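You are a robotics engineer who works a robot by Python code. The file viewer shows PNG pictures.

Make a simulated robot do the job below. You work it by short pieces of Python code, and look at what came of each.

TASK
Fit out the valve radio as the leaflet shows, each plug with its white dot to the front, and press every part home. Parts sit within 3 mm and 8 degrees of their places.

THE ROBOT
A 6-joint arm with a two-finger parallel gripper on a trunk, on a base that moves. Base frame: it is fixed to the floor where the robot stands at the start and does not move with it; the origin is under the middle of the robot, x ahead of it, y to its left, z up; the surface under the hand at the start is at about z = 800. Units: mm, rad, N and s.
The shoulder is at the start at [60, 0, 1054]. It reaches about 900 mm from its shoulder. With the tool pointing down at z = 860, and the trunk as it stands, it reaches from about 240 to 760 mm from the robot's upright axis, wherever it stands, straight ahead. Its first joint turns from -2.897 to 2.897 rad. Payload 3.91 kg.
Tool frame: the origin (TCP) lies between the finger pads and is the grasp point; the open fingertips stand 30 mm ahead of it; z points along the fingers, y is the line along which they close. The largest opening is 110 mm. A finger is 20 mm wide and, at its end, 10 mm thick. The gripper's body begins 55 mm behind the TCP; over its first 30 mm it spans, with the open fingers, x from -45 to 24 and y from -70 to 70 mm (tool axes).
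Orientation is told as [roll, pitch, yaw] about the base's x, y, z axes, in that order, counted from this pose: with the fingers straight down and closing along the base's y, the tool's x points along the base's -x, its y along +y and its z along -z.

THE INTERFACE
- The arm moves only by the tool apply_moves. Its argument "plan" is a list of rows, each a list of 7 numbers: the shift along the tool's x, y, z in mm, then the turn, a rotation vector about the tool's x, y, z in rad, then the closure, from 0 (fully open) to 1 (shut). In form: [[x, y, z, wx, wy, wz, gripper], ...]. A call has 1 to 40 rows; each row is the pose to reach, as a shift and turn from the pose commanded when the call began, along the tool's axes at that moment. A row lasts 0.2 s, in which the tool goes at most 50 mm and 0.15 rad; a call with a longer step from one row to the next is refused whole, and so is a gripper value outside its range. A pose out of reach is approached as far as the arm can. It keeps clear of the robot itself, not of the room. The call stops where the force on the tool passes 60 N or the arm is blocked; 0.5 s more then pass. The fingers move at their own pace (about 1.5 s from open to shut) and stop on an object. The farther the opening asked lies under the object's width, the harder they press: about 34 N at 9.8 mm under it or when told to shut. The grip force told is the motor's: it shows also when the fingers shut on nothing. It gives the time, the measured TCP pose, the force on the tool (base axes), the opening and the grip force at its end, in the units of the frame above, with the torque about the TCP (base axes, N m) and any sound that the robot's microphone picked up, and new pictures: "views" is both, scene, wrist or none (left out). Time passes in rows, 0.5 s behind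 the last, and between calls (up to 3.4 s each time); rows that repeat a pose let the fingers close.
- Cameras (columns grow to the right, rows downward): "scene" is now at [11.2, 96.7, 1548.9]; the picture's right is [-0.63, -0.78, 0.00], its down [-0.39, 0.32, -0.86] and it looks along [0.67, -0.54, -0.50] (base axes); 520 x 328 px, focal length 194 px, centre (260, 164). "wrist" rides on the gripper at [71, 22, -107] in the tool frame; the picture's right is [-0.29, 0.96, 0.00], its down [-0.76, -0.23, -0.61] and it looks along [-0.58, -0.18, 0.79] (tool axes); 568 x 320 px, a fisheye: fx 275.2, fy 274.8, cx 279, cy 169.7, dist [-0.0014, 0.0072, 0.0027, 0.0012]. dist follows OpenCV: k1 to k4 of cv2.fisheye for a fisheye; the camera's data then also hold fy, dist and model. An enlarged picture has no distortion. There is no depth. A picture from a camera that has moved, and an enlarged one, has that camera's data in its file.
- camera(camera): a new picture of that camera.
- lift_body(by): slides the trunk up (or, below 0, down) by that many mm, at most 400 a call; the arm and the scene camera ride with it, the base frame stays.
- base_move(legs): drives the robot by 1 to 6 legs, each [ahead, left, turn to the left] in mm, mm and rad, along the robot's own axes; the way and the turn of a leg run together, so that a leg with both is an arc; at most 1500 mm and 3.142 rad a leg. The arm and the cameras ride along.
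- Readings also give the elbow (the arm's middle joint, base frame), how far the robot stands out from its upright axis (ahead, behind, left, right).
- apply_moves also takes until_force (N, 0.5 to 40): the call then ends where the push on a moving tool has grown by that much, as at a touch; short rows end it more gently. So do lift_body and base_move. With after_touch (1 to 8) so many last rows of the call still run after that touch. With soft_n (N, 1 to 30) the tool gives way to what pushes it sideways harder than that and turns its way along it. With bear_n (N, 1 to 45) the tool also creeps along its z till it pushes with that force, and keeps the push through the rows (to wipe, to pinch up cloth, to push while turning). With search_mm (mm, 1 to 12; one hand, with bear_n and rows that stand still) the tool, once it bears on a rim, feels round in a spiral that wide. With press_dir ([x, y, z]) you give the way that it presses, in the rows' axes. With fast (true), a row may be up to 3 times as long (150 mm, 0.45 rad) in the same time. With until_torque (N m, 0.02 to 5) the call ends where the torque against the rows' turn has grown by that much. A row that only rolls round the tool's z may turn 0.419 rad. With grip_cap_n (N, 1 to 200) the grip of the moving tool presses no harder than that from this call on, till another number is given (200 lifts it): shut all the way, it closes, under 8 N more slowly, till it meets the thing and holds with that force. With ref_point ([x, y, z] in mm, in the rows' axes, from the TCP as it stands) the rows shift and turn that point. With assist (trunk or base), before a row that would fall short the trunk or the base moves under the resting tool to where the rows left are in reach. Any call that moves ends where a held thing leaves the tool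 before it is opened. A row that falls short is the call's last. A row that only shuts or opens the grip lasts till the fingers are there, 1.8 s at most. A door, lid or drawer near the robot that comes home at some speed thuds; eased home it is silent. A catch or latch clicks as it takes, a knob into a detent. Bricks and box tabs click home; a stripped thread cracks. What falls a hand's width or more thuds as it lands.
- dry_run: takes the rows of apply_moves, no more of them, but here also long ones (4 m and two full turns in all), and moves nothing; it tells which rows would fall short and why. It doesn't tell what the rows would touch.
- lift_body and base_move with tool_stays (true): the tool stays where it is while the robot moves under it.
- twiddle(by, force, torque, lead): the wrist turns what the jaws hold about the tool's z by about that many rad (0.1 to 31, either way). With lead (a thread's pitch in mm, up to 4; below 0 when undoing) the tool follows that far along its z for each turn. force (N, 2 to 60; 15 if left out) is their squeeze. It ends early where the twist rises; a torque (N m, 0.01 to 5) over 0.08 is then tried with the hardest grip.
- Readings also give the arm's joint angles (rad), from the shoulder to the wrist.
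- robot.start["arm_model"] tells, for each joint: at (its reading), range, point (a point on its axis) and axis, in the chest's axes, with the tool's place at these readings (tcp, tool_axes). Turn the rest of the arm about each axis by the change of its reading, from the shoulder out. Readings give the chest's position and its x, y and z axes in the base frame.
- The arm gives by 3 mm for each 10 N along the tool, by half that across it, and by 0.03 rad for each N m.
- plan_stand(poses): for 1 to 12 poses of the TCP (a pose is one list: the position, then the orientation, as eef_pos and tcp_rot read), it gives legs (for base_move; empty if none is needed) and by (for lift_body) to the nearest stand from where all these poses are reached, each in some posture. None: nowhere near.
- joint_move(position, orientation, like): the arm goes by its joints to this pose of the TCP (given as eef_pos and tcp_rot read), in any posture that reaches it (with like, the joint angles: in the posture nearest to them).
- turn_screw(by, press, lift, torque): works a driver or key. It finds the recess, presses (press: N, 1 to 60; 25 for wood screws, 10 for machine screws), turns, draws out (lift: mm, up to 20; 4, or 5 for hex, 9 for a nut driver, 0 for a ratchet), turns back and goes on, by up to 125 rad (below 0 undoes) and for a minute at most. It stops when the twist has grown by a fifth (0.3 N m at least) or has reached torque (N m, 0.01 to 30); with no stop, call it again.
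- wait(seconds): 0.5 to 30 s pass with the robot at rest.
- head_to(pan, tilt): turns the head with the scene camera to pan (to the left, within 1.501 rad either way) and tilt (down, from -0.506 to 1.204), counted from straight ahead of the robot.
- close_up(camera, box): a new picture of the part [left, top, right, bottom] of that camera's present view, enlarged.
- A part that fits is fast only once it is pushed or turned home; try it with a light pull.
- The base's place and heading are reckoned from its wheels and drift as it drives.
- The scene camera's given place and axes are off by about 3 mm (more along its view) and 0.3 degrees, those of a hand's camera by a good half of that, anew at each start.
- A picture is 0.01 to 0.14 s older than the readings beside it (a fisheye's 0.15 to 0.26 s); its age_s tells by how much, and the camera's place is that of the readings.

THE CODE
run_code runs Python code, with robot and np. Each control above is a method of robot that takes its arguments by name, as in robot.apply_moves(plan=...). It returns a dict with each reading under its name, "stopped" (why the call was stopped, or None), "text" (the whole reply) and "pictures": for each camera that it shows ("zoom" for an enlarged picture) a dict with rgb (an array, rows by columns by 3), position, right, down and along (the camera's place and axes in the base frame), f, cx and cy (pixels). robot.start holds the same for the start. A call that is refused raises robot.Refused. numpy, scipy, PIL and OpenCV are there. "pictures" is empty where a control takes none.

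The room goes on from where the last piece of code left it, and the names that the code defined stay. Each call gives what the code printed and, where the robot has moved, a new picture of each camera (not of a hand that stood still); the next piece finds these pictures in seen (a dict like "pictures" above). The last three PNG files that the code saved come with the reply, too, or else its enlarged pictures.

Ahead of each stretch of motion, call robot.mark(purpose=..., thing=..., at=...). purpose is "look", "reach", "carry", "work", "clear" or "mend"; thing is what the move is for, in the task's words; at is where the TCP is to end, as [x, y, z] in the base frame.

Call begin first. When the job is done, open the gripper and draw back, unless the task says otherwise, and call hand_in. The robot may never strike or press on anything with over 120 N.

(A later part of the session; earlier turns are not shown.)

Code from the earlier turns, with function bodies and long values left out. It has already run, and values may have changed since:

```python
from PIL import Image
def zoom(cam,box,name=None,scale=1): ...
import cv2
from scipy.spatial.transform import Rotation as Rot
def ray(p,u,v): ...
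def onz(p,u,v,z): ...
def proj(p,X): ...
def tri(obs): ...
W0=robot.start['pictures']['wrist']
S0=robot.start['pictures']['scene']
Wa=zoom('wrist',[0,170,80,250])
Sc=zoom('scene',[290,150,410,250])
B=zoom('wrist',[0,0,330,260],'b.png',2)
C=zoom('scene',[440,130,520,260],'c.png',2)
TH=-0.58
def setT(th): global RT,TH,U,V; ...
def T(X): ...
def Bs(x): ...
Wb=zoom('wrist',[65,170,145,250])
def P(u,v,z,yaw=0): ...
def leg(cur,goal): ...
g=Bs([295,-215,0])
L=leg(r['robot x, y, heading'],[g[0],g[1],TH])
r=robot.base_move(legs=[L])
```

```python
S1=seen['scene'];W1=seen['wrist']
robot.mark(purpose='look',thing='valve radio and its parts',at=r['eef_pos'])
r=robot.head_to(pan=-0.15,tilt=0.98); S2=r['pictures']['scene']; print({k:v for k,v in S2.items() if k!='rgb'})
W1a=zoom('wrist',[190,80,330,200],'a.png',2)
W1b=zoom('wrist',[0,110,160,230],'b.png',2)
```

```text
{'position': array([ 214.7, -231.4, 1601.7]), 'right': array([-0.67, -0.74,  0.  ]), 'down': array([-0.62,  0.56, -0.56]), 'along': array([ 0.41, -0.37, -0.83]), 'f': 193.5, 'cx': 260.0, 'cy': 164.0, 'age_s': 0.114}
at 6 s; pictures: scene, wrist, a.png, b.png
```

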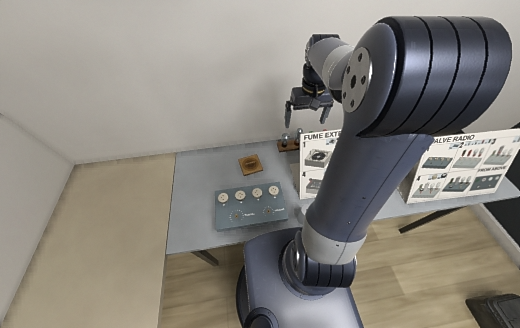

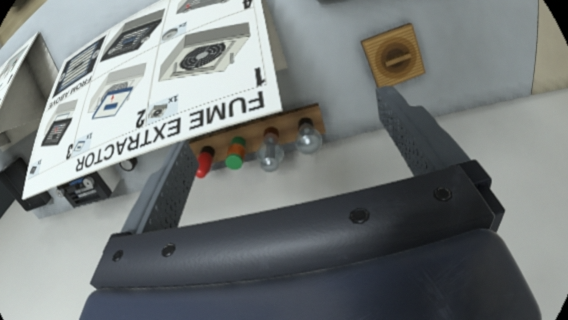

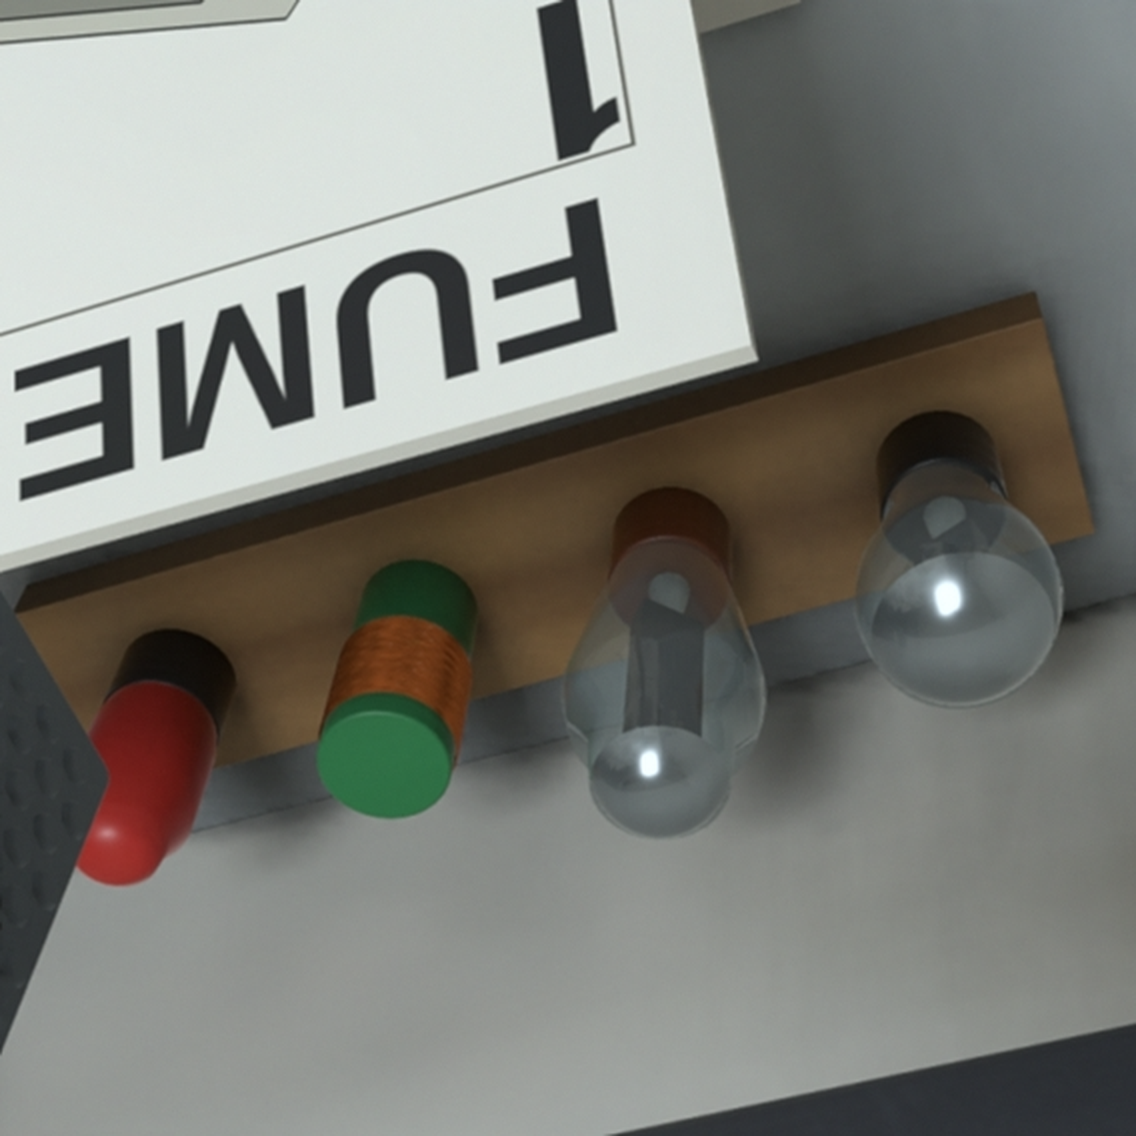

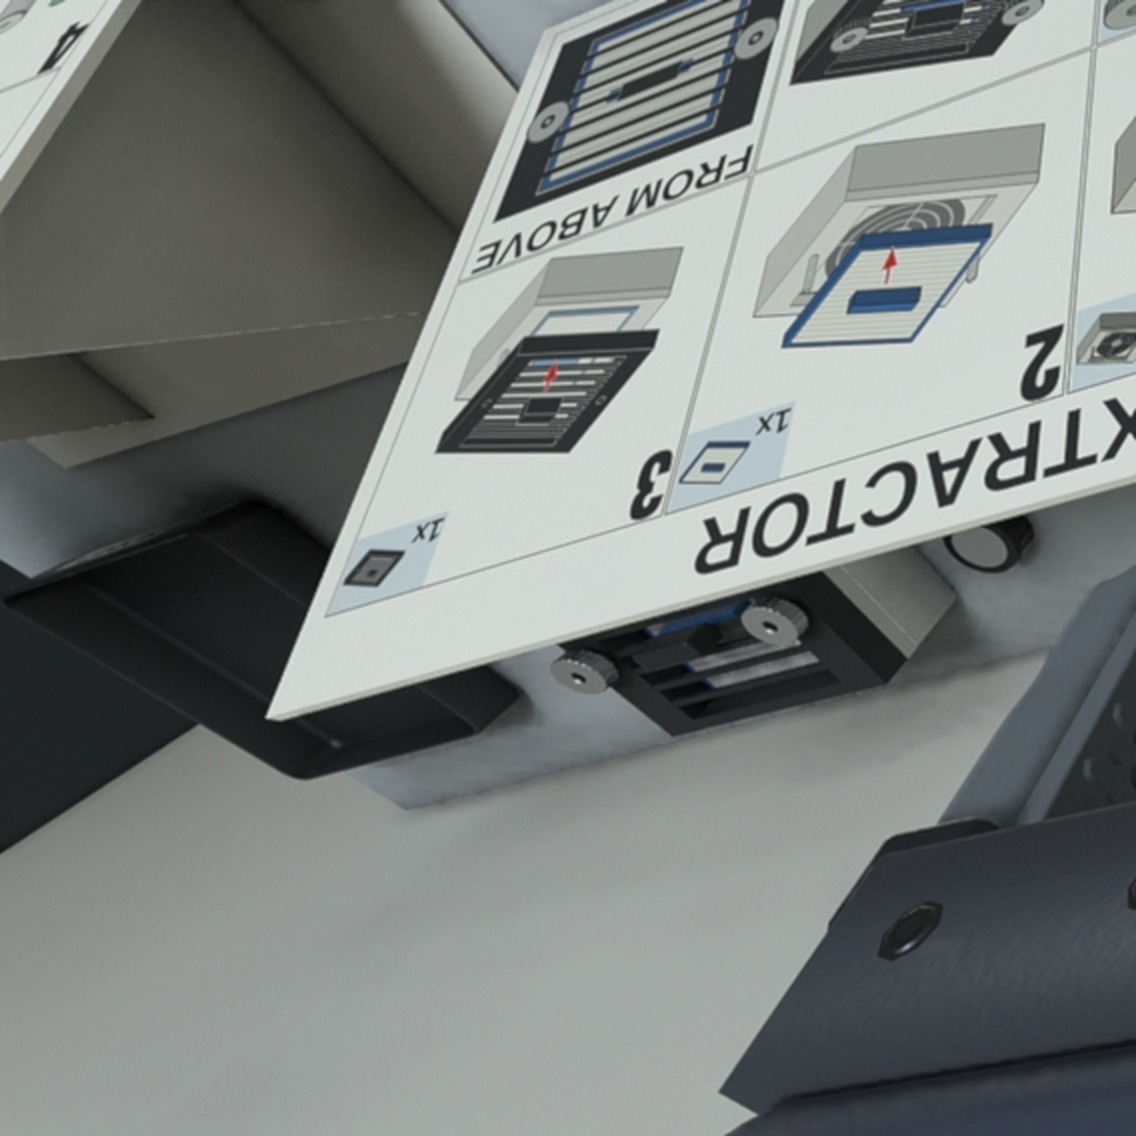

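```python
S2a=zoom('scene',[208,176,296,236],'a.png',2)
S2b=zoom('scene',[262,115,332,160],'b.png',2)
S2c=zoom('scene',[265,25,365,135],'c.png',2)
print('knob',T(onz(W1b,978/2,547/2,820)))
print('chest',[T(onz(S2,285,230,z)) for z in (900,950,977)])
print('corner',T(onz(S2,75,165,800)),T(onz(S2,177,152,800)),T(onz(S2,270,141,800)),T(onz(S2,166,254,800)))
print('leaflet top',tri([(W1a,753/2,345/2),(Sc,164,40)]),T(tri([(W1a,753/2,345/2),(Sc,164,40)])[0]))
print('leaflet top r',tri([(W1b,265/2,718/2),(Sc,420,26)]),T(tri([(W1b,265/2,718/2),(Sc,420,26)])[0]))
print('green top',tri([(W1a,385/2,762/2),(Wa,92/1.5,445/1.5)]),T(tri([(W1a,385/2,762/2),(Wa,92/1.5,445/1.5)])[0]))
print('rack',T(tri([(W1a,1042/2,318/2),(Wa,652/1.5,352/1.5)])[0]),T(tri([(W1a,1094/2,532/2),(Wa,693/1.5,430/1.5)])[0]))
```

```text
knob [ 898.45 -710.08  820.  ]
chest [array([ 479.93, -193.3 ,  900.  ]), array([ 467.57, -184.93,  950.  ]), array([ 460.89, -180.42,  977.  ])]
corner [975.86 750.57 800.  ] [980.93 255.97 800.  ] [ 980.01 -236.63  800.  ] [487.21 257.31 800.  ]
leaflet top (array([ 484.35, -679.57, 1060.66]), [0.23, 0.23]) [ 777.56 -303.   1060.66]
leaflet top r (array([  250.49, -1026.58,  1066.82]), [0.27, 0.27]) [ 772.11 -721.42 1066.82]
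green top (array([ 539.78, -874.56,  882.93]), [0.44, 0.44]) [ 930.78 -435.72  882.93]
rack [ 899.3  -267.11  814.83] [ 959.33 -266.38  814.97]
at 6 s; pictures: a.png, b.png, c.png
```

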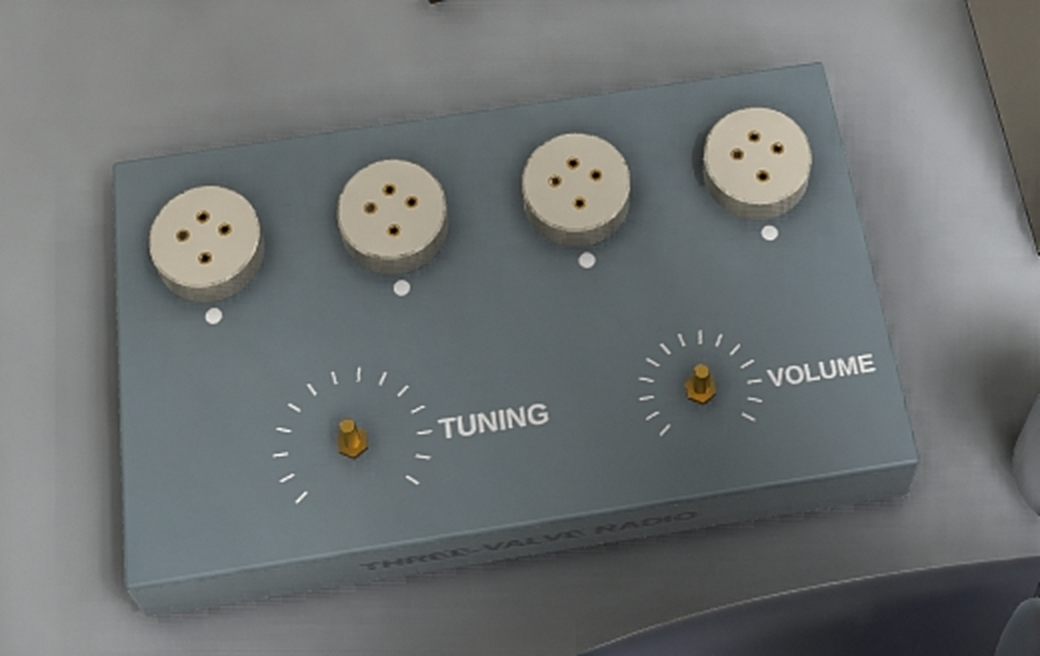

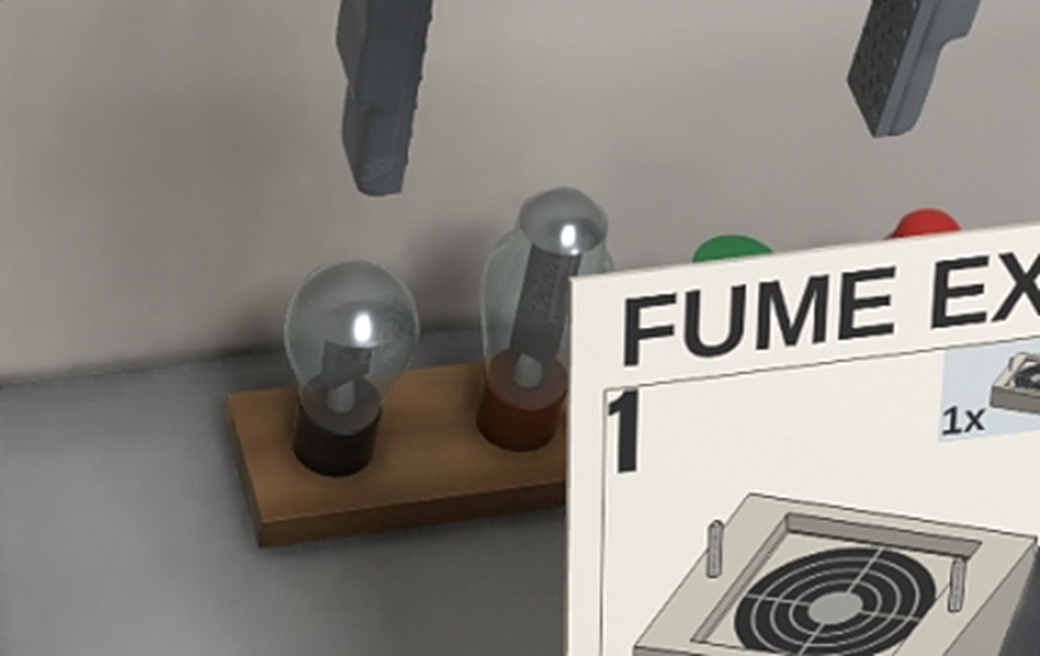

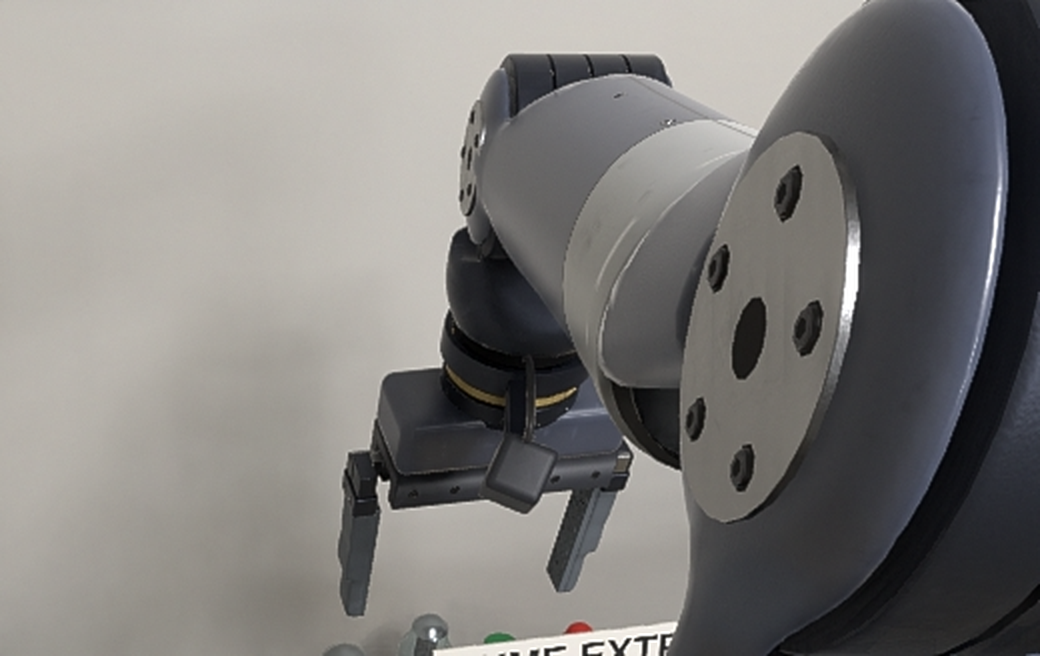

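```python
def Rtool(rot): return Rot.from_euler('xyz',rot).as_matrix()@np.diag([-1,1,-1.])
cur=r
pos=np.array(cur['eef_pos']);R=Rtool(cur['tcp_rot'])
def rect(p,O,ex,ey,xr,yr,s,grid=10,name=None):
    xs=np.arange(xr[0],xr[1],1/s);ys=np.arange(yr[0],yr[1],1/s)
    X,Y=np.meshgrid(xs,ys);Pn=np.array(O)+X[...,None]*np.array(ex)+Y[...,None]*np.array(ey)
    uv=proj(p,Pn.reshape(-1,3)).reshape(*X.shape,2).astype(np.float32)
    im=cv2.remap(p['rgb'],uv[...,0]-0.5,uv[...,1]-0.5,cv2.INTER_CUBIC)
    if grid:
        ov=im.copy()
        for x in np.arange(np.ceil(xr[0]/grid)*grid,xr[1],grid):
            c=int(round((x-xr[0])*s));cv2.line(ov,(c,0),(c,im.shape[0]),(255,255,0),1)
        for y in np.arange(np.ceil(yr[0]/grid)*grid,yr[1],grid):
            c=int(round((y-yr[0])*s));cv2.line(ov,(0,c),(im.shape[1],c),(255,255,0),1)
        im=cv2.addWeighted(im,0.75,ov,0.25,0)
        for x in np.arange(np.ceil(xr[0]/grid)*grid,xr[1],grid): cv2.putText(im,'%d'%x,(int((x-xr[0])*s)+1,12),0,0.35,(255,0,0),1)
        for y in np.arange(np.ceil(yr[0]/grid)*grid,yr[1],grid): cv2.putText(im,'%d'%y,(1,int((y-yr[0])*s)-1),0,0.35,(255,0,0),1)
    if name: Image.fromarray(im).save(name)
    return im
F=zoom('scene',[278,80,340,132])
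rect(F,pos+10*R[:,0],-R[:,1],R[:,2],(-100,100),(-120,40),6,name='a.png')
rect(S2b,Bs([930,0,0]),-V,[0,0,-1],(250,540),(-950,-790),4,name='b.png')
rect(Wa,Bs([930,0,0]),-V,[0,0,-1],(250,540),(-950,-790),4,name='c.png')
print('wall',T(onz(W1a,1136/2,590/2,798)),T(onz(W1a,200/2,830/2,798)),T(onz(S2b,0,386/2,798)))
print('rack',T(onz(W1a,1042/2,318/2,815)),T(onz(W1a,1094/2,532/2,815)),T(onz(W1a,18/2,610/2,815)),T(onz(W1a,1035/2,292/2,798)))
print('rack S',T(onz(S2b,261/2,519/2,815)),T(onz(S2b,226/2,395/2,815)),T(onz(S2b,260/2,547/2,798)))
```

```text
wall [ 990.43 -258.55  798.  ] [ 990.72 -530.95  798.  ] [ 985.64 -189.88  798.  ]
rack [ 899.75 -266.74  815.  ] [ 959.65 -266.16  815.  ] [ 900.82 -535.08  815.  ] [ 900.72 -266.62  798.  ]
rack S [ 896.49 -268.68  815.  ] [ 954.34 -268.05  815.  ] [ 896.89 -269.84  798.  ]
at 6 s; pictures: a.png, b.png, c.png
```

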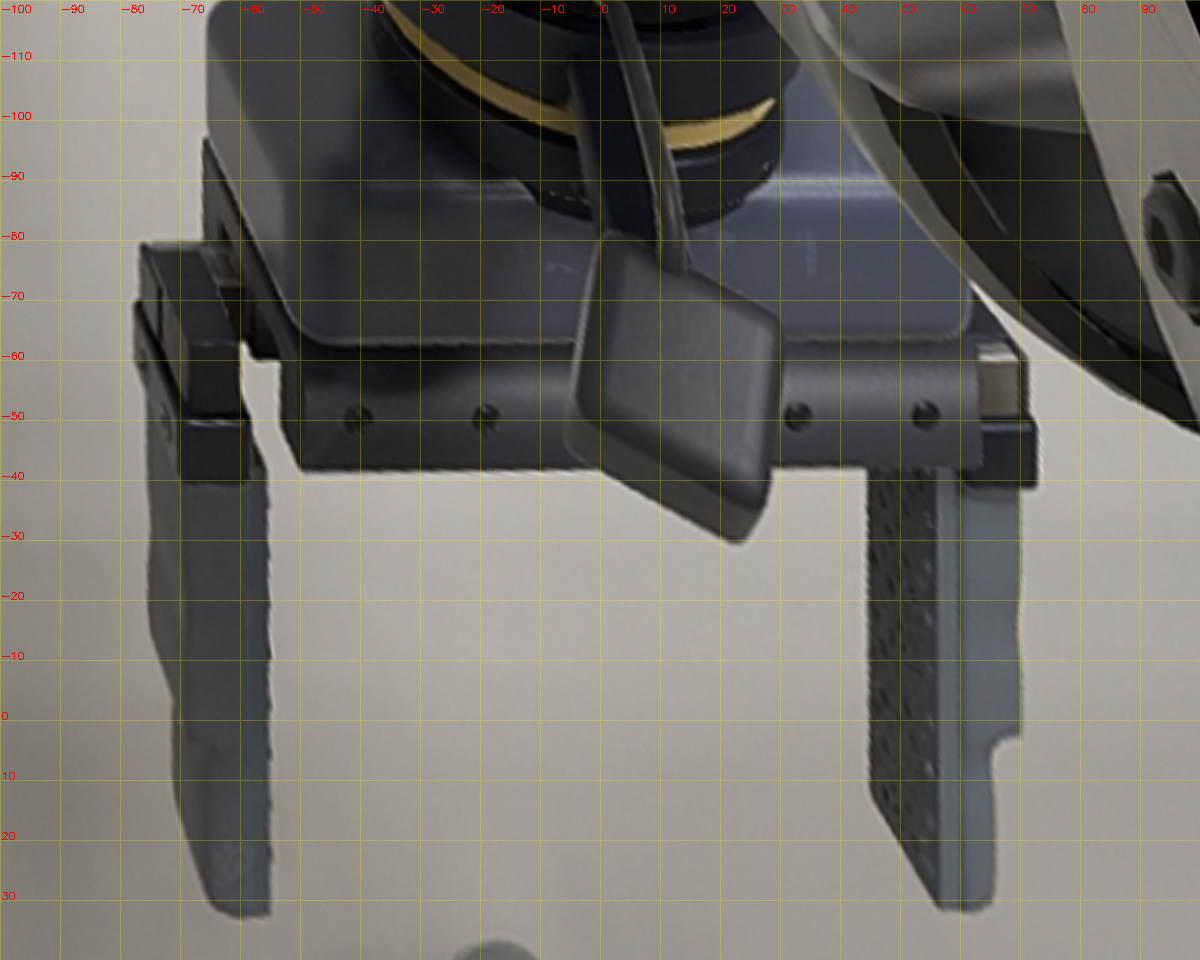

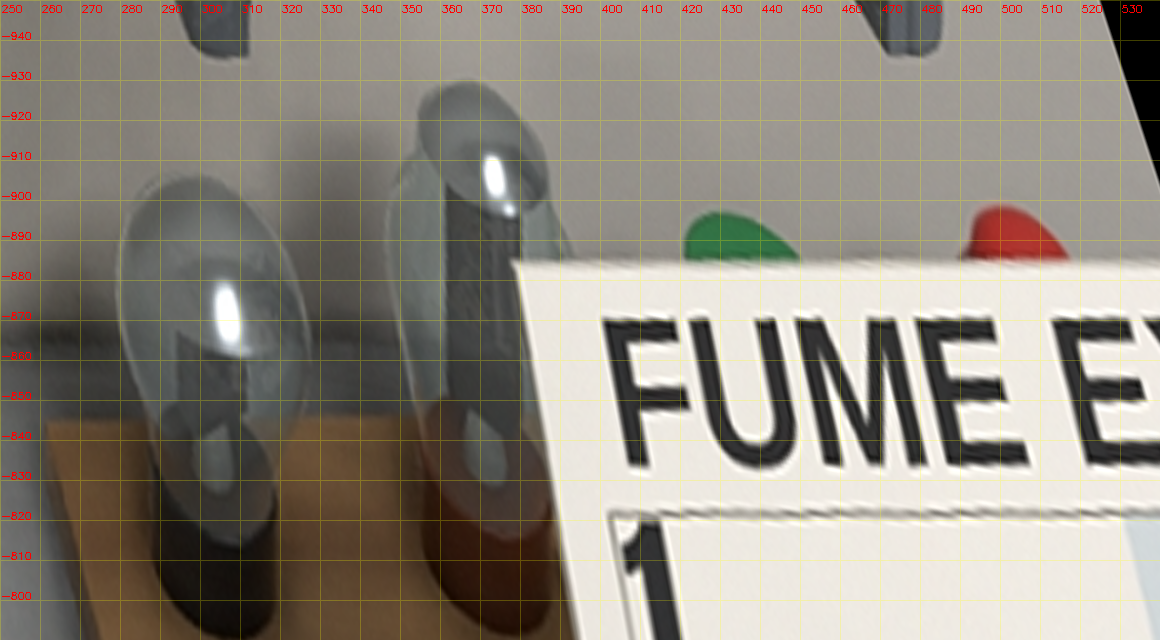

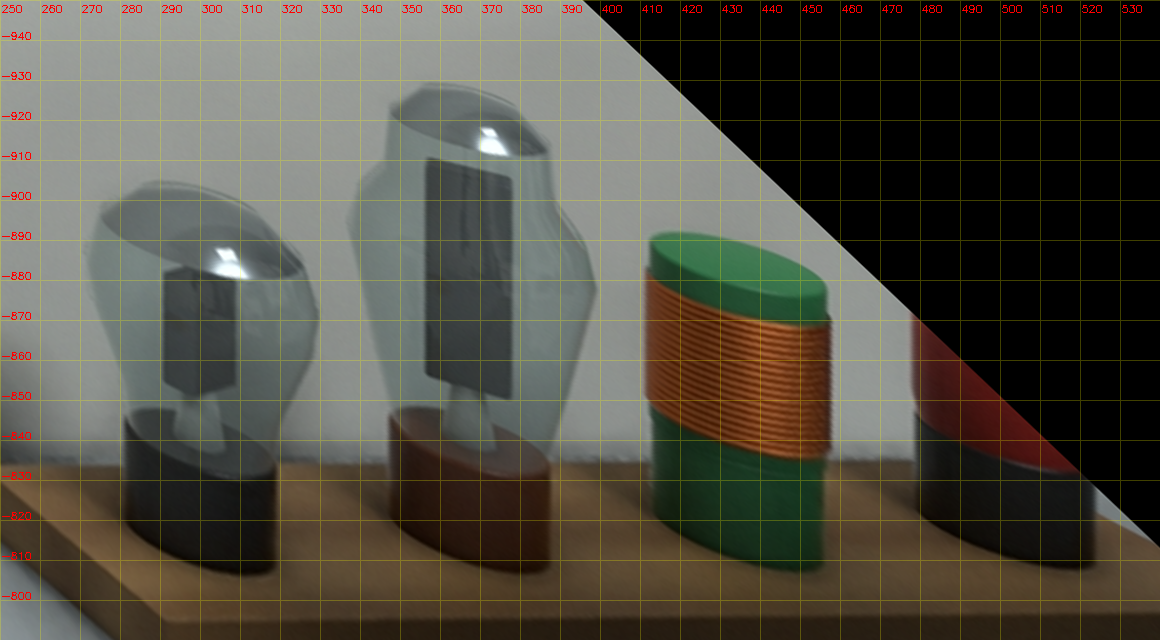

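```python
def zoomat(cam,X,half,name=None,scale=1,base=None):
    p=base if base is not None else robot.camera(camera=cam)['pictures'][cam]
    u,v=proj(p,X)[0]
    hv=half if cam=='wrist' else half*328/520
    return zoom(cam,[float(u-half),float(v-hv),float(u+half),float(v+hv)],name,scale)
def gam(im,g=0.6): return (255*(im/255.)**g).astype(np.uint8)
PV=dict(round=-300.5,tall=-367.5,green=-434.5,red=-501.5)
Z1={n:zoomat('wrist',Bs([930,v,862]),24) for n,v in PV.items()}
Image.fromarray(gam(np.vstack([np.hstack([Z1['round']['rgb'],Z1['tall']['rgb']]),np.hstack([Z1['green']['rgb'],Z1['red']['rgb']])]))).save('a.png')
ZS={n:zoomat('scene',Bs([930,PV[n],855]),16) for n in ('round','tall')}
print(ZS['round']['f'],Z1['round']['f'])
Image.fromarray(gam(np.vstack([ZS['round']['rgb'],ZS['tall']['rgb']]))).resize((1040,1312),Image.LANCZOS).save('b.png')
Image.fromarray(gam(Wa['rgb'][170:390,0:440])).resize((1320,660),Image.LANCZOS).save('c.png')
```

```text
3096.2 2118.9
at 6 s; pictures: a.png, b.png, c.png
```

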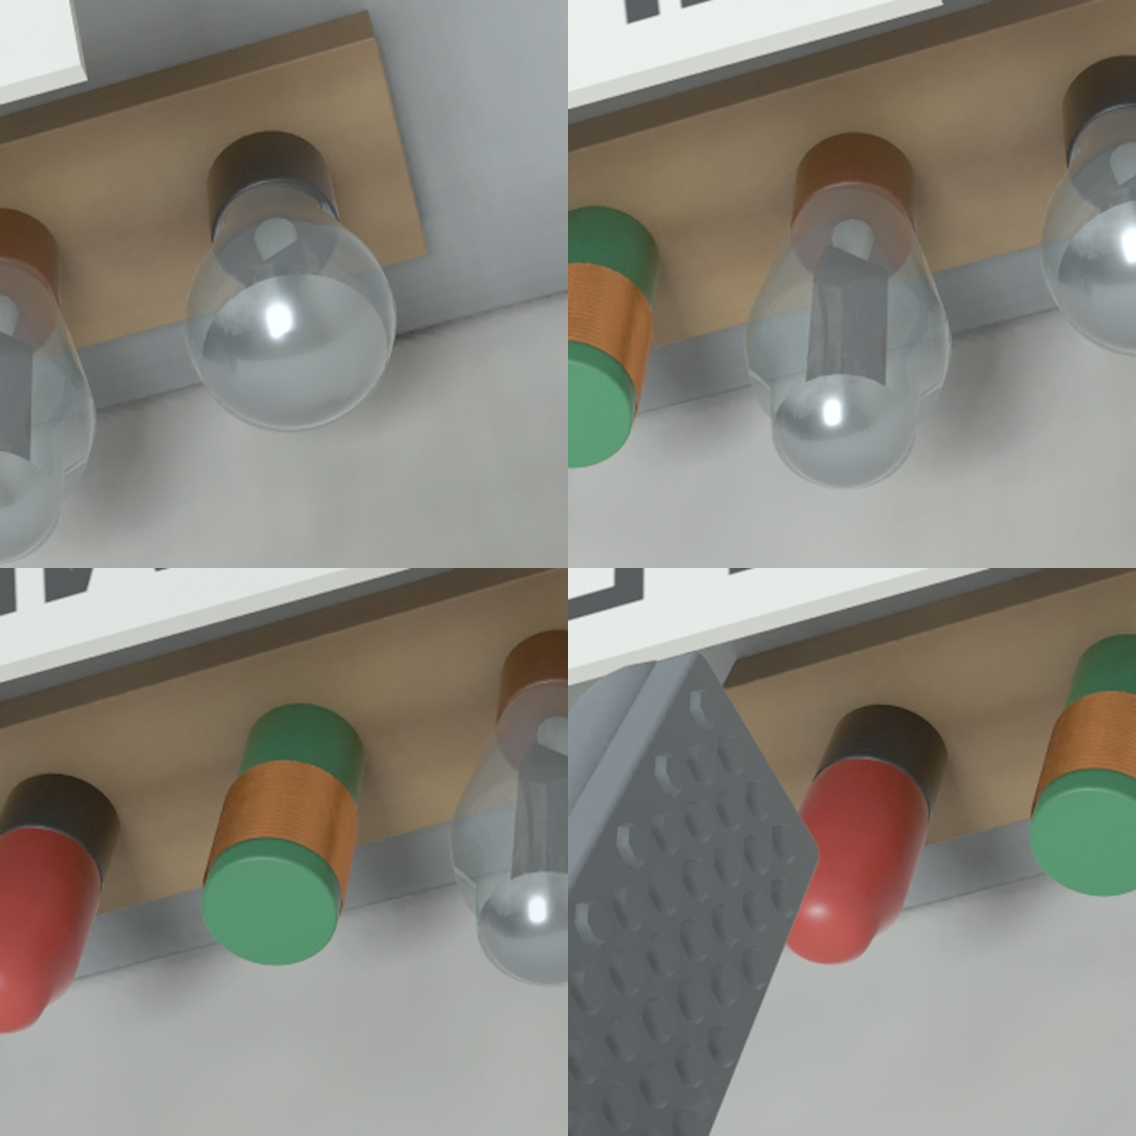

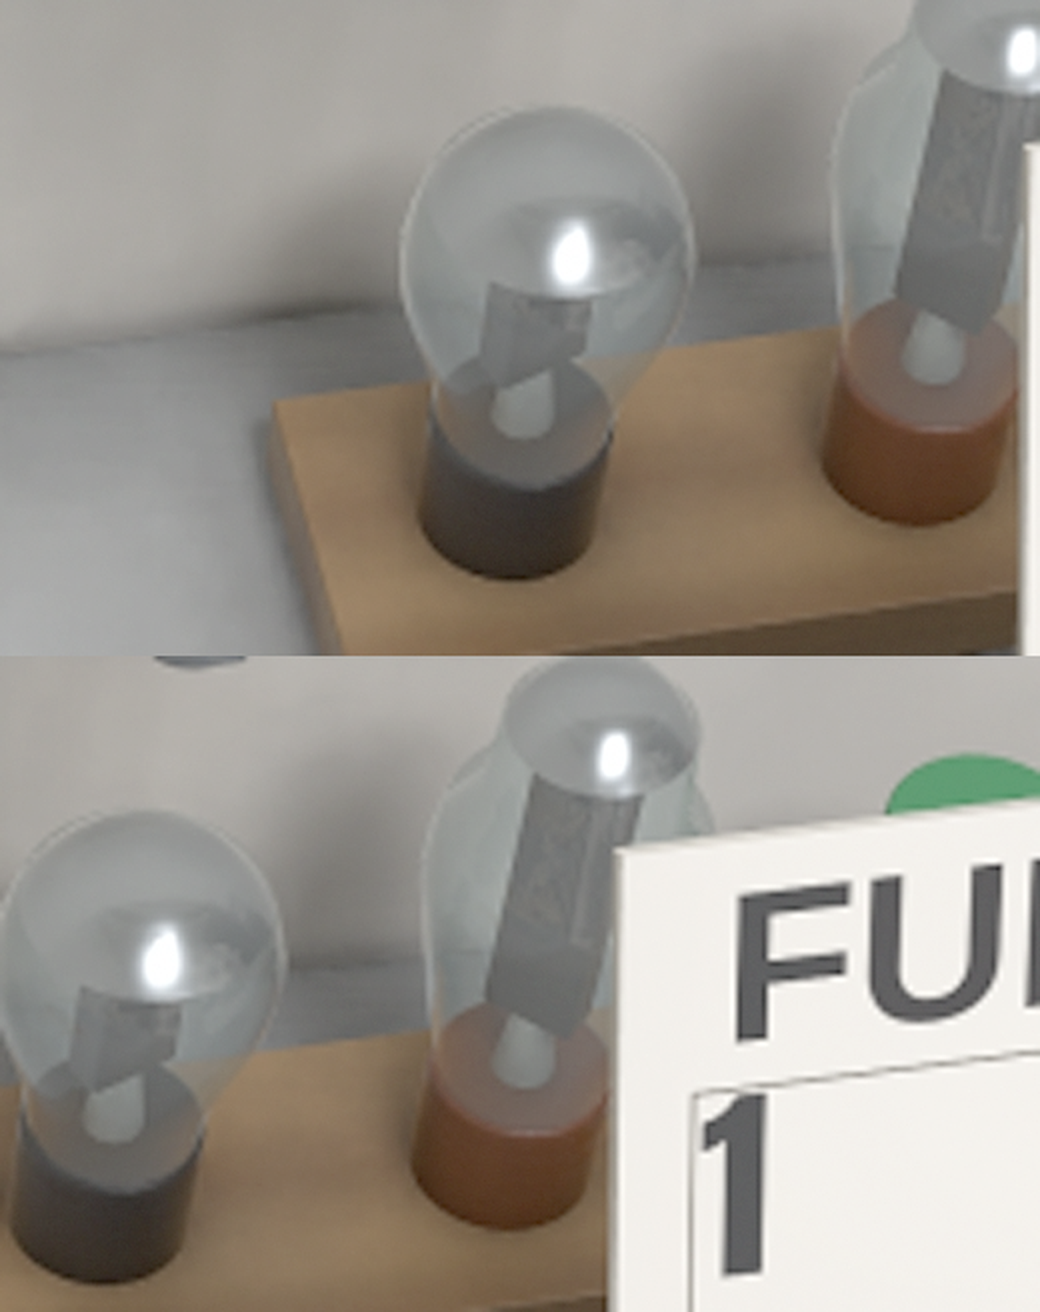

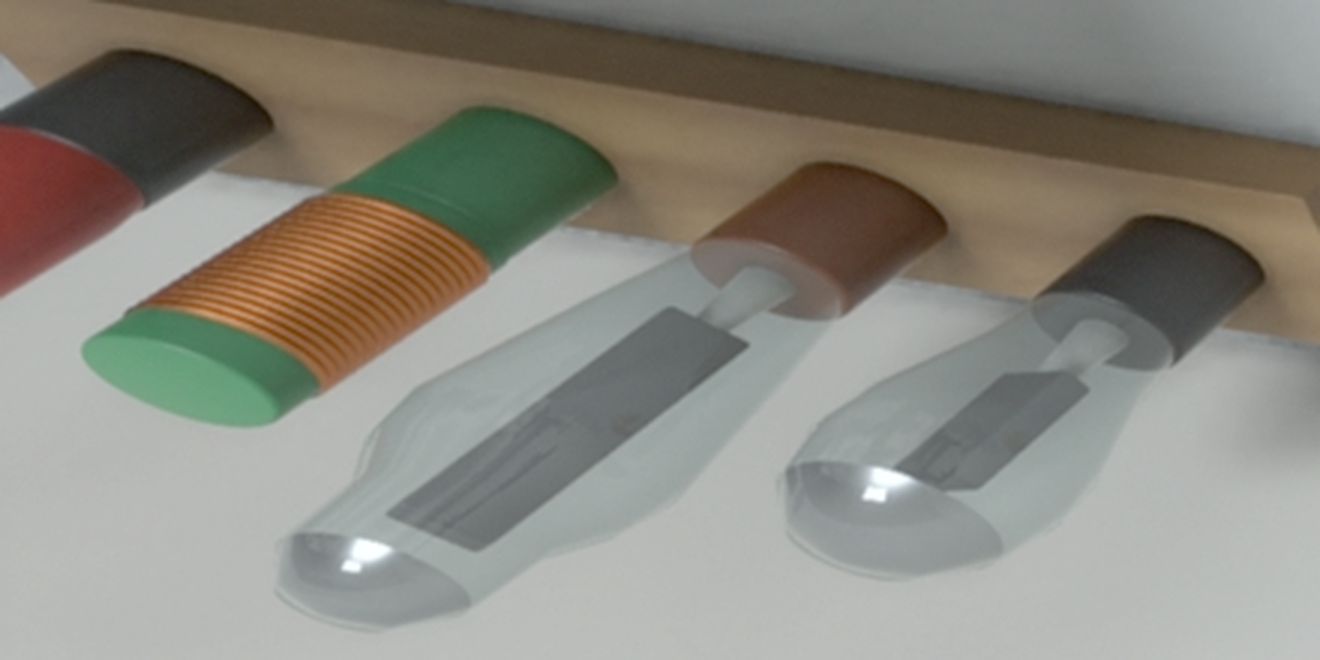

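```python
from scipy.optimize import least_squares
from scipy.ndimage import gaussian_filter1d
AM=robot.start['arm_model']
def fk(q,st):
    Cp=np.array(st['chest position']);Ca=np.array(st['chest axes']).T
    Rc=np.eye(3);t=np.zeros(3);pts=[];axs=[]
    for i in range(7):
        p=np.array(AM['point'][i]);a=np.array(AM['axis'][i])
        pts.append(Cp+Ca@(Rc@p+t));axs.append(Ca@Rc@a)
        Ri=Rot.from_rotvec(a*(q[i]-AM['at'][i])).as_matrix()
        t=t+Rc@(p-Ri@p);Rc=Rc@Ri
    return Cp+Ca@(Rc@np.array(AM['tcp'])+t),Ca@Rc@np.array(AM['tool_axes']).T,pts,axs
def ik(p,R,st,q0=None):
    q0=np.array(q0 if q0 is not None else st['joint angles'],float)
    def f(x):
        q=np.insert(x,2,0);a,b,_,_=fk(q,st);return np.r_[a-p,200*Rot.from_matrix(b@R.T).as_rotvec()]
    s=least_squares(f,np.delete(q0,2));return np.insert(s.x,2,0),np.abs(s.fun).max()
def Rw(yaw,tilt=0,roll=0):   # yaw from the table's inward axis; tilt>0: fingers point ahead (away from the camera)
    return Rtool([roll,-tilt,TH+yaw])
def clear(w,st):
    q,e=ik(Bs(w[:3]),Rw(w[3],w[4]),st);_,_,pts,axs=fk(q,st)
    wr=T(pts[5]);d=-T(axs[4]);E=np.array([[778,v,1064] for v in np.arange(-725,-300,5)])
    L=wr+np.arange(0,330,5)[:,None]*d
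    return q,round(e,1),round(np.linalg.norm(L[:,None]-E[None],axis=2).min())
def state(r=None):
    r=r or cur
    rot=r['tcp_rot'];q=r['joint angles'];est=r['robot x, y, heading'][2]-q[0]-q[6]-TH
    yaw=rot[2]-TH;yaw+=2*np.pi*round((est-yaw)/(2*np.pi))
    return np.r_[T(r['eef_pos']),yaw,-rot[1],rot[0],GAP]
GAP=110.
def show(r):
    print('stopped:',r['stopped'],'| uvz',state(r)[:3],'yaw,tilt,roll',np.round(state(r)[3:6],3).tolist(),'F(uvz)',T(r['ft_force']),'tq',T(r['torque']),'gap',r['finger_gap'],r['gripper_force'],'q',r['joint angles'],'out',r['stands out'][0])
    for l in r['text'].split('\n'):
        if l.split(':')[0] not in robot.start: print('  >',l)
def path(wps,step=42,astep=0.125,smooth=0.7,ease=True):
    # wps: [u,v,z,yaw,tilt,roll,gap]
    W=np.array([state()]+[list(w) for w in wps],float);d=np.diff(W,axis=0)
    c=np.maximum(np.maximum(np.linalg.norm(d[:,:3],axis=1)/step,np.linalg.norm(d[:,3:6],axis=1)/astep),np.abs(d[:,6])/16)+1e-6
    s=np.r_[0,np.cumsum(c)];ss=np.linspace(0,s[-1],600)
    D=np.stack([np.interp(ss,s,W[:,i]) for i in range(7)],1)
    if smooth and len(wps)>1:
        sg=min(smooth/(ss[1]-ss[0]),140);k=int(4*sg)+1
        E=np.vstack([2*D[0]-D[k:0:-1],D,2*D[-1]-D[-2:-k-2:-1]]);D=gaussian_filter1d(E,sg,axis=0)[k:-k]
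    n=int(np.ceil(s[-1]+(1.5 if ease else 0)));w=np.ones(n)
    if ease and n>=4: w[0]=0.5;w[-1]=0.3;w[-2]=0.7
    t=np.cumsum(w)/w.sum()*s[-1]
    return np.stack([np.interp(t,ss,D[:,i]) for i in range(7)],1)
def torows(Pp):
    p0=np.array(cur['eef_pos']);R0=Rtool(cur['tcp_rot']);rows=[];last=np.zeros(3)
    for w in Pp:
        rv=Rot.from_matrix(R0.T@Rw(w[3],w[4],w[5])).as_rotvec();a=np.linalg.norm(rv)
        if a>1e-6:
            alt=rv*(1-2*np.pi/a)
            if np.linalg.norm(alt-last)<np.linalg.norm(rv-last): rv=alt
        last=rv
        rows.append([float(x) for x in np.r_[R0.T@(Bs(w[:3])-p0),rv,np.clip(1-w[6]/110,0,1)]])
    return rows
def go(wps,purpose=None,thing=None,step=42,astep=0.125,smooth=0.7,ease=True,**kw):
    global cur,GAP
    Pp=path(wps,step,astep,smooth,ease);rows=torows(Pp)
    if purpose: robot.mark(purpose=purpose,thing=thing,at=[float(x) for x in Bs(Pp[-1][:3])])
    cur=robot.apply_moves(plan=rows,**kw);GAP=Pp[-1][6];show(cur);return cur
print(state())
for w in ([905,-434,1010,0,.08],[930,-434,868,0,.08],[930,-501,868,0,.08],[930,-300,885,0,.08]): print(clear(w,cur))
wp=[[860,-400,1150,0,.06,0,70],[908,-432,1080,0,.08,0,50],[918,-434,975,0,.08,0,46]]
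print(path(wp)); print(robot.dry_run(plan=torows(path(wp)))['text'])
```

```text
[ 753.32 -296.56 1167.5    -0.01   -0.      0.    110.  ]
(array([ 0.38,  0.96,  0.  ,  1.03,  0.03,  1.08, -0.4 ]), np.float64(0.0), 183)
(array([ 0.36,  1.26,  0.  ,  0.91,  0.04,  0.91, -0.39]), np.float64(0.0), 86)
(array([ 0.46,  1.33,  0.  ,  0.74,  0.04,  1.  , -0.49]), np.float64(0.0), 78)
(array([ 0.14,  1.15,  0.  ,  1.09,  0.02,  0.83, -0.16]), np.float64(0.0), 105)
[[ 767.82 -310.63 1165.12   -0.01    0.01    0.    104.56]
 [ 796.83 -338.75 1160.36   -0.      0.02    0.     93.69]
 [ 825.72 -366.66 1155.19   -0.      0.04    0.     82.84]
 [ 853.29 -392.14 1145.3    -0.      0.06    0.     72.33]
 [ 877.24 -411.08 1122.89   -0.      0.07    0.     62.76]
 [ 896.94 -424.38 1091.57   -0.      0.08    0.     54.61]
 [ 908.81 -431.32 1055.23   -0.      0.08    0.     49.71]
 [ 914.08 -433.18 1015.46    0.      0.08    0.     47.57]
 [ 916.84 -433.77  987.15    0.      0.08    0.     46.46]
 [ 918.   -434.    975.      0.      0.08    0.     46.  ]]
every row is in reach
at 6 s; pictures: scene, wrist
```

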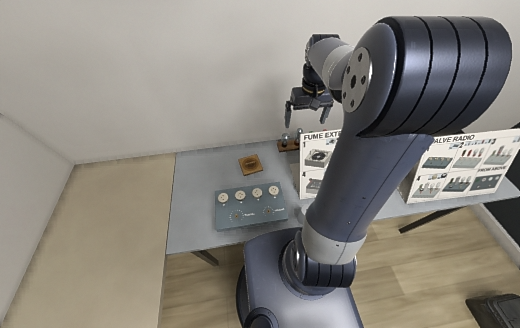

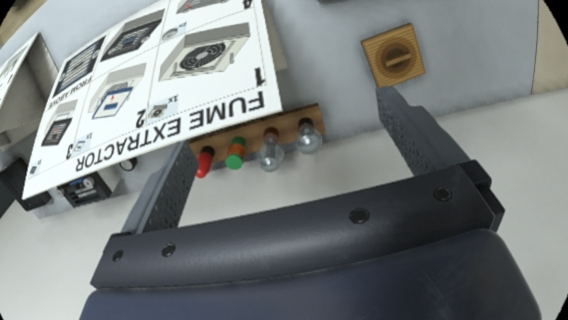

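```python
go(wp,'reach','green coil plug')
W2=cur['pictures']['wrist']
W2a=zoomat('wrist',Bs([930,-434,860]),60,'a.png',1.5)
W2b=zoom('wrist',[20,60,240,220],'b.png',1.5)
S3=zoom('scene',[270,70,370,150],'c.png',2)
```

```text
stopped: None | uvz [ 918.01 -435.17  976.5 ] yaw,tilt,roll [0.002, 0.079, 0.002] F(uvz) [-0.22  0.33 -0.1 ] tq [-0.01 -0.03  0.01] gap 46.2 0.1 q [0.372, 1.038, 0.0, 0.983, 0.037, 1.049, -0.396] out 666.0
  > joints allow a turn about the tool's z of: [3.316, -2.618]
Traceback (most recent call last):
  File "code14", line 3, in <module>
    W2=cur['pictures']['wrist']
       ~~~~~~~~~~~~~~~^^^^^^^^^
KeyError: 'wrist'
at 9 s; pictures: scene, wrist
```

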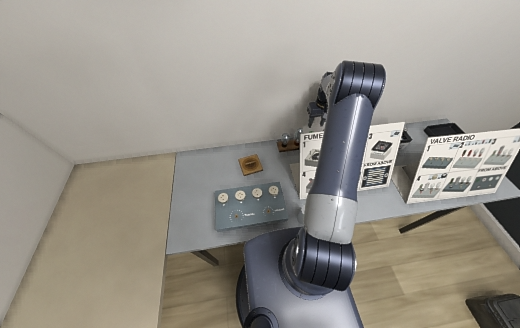

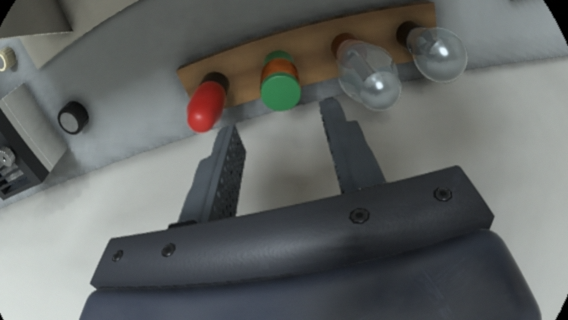

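```python
W2=seen['wrist']
W2a=zoomat('wrist',Bs([930,-434,860]),45,base=W2)
W2r=zoomat('wrist',Bs([930,-501,860]),45,base=W2)
W2t=zoomat('wrist',Bs([930,-367,880]),48,base=W2)
W2o=zoomat('wrist',Bs([930,-300,865]),45,base=W2)
W2b=zoom('wrist',[0,30,110,150],'b.png',2)
S3=zoom('scene',[270,70,370,150],'c.png',2)
def circ(c,r,n=90,ax=None):
    a=np.linspace(0,2*np.pi,n,endpoint=False);e1,e2=U,V
    if ax is not None:
        e1=U-ax*(U@ax);e1/=np.linalg.norm(e1);e2=np.cross(ax,e1)
    return np.array(c)+r*(np.cos(a)[:,None]*e1+np.sin(a)[:,None]*e2)
def over(p,pts,scale=1,g=0.7,col=(255,0,255)):
    im=cv2.resize(gam(p['rgb'],g),None,fx=scale,fy=scale,interpolation=cv2.INTER_CUBIC)
    for X in pts:
        for u,v in proj(p,X):
            if abs(u)<5000 and abs(v)<5000: cv2.circle(im,(int(round((u*scale-.5)*16)),int(round((v*scale-.5)*16))),16,col,-1,cv2.LINE_AA,4)
    return im
ims=[]
for p,n in ((W2o,'round'),(W2t,'tall'),(W2a,'green'),(W2r,'red')):
    ims.append(over(p,[circ(Bs([930,PV[n],z]),15,50) for z in ((815,839,884) if n=='green' else (815,839))]))
Image.fromarray(np.vstack([np.hstack(ims[:2]),np.hstack(ims[2:])])).save('a.png')
```

```text
at 9 s; pictures: b.png, c.png, a.png
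```

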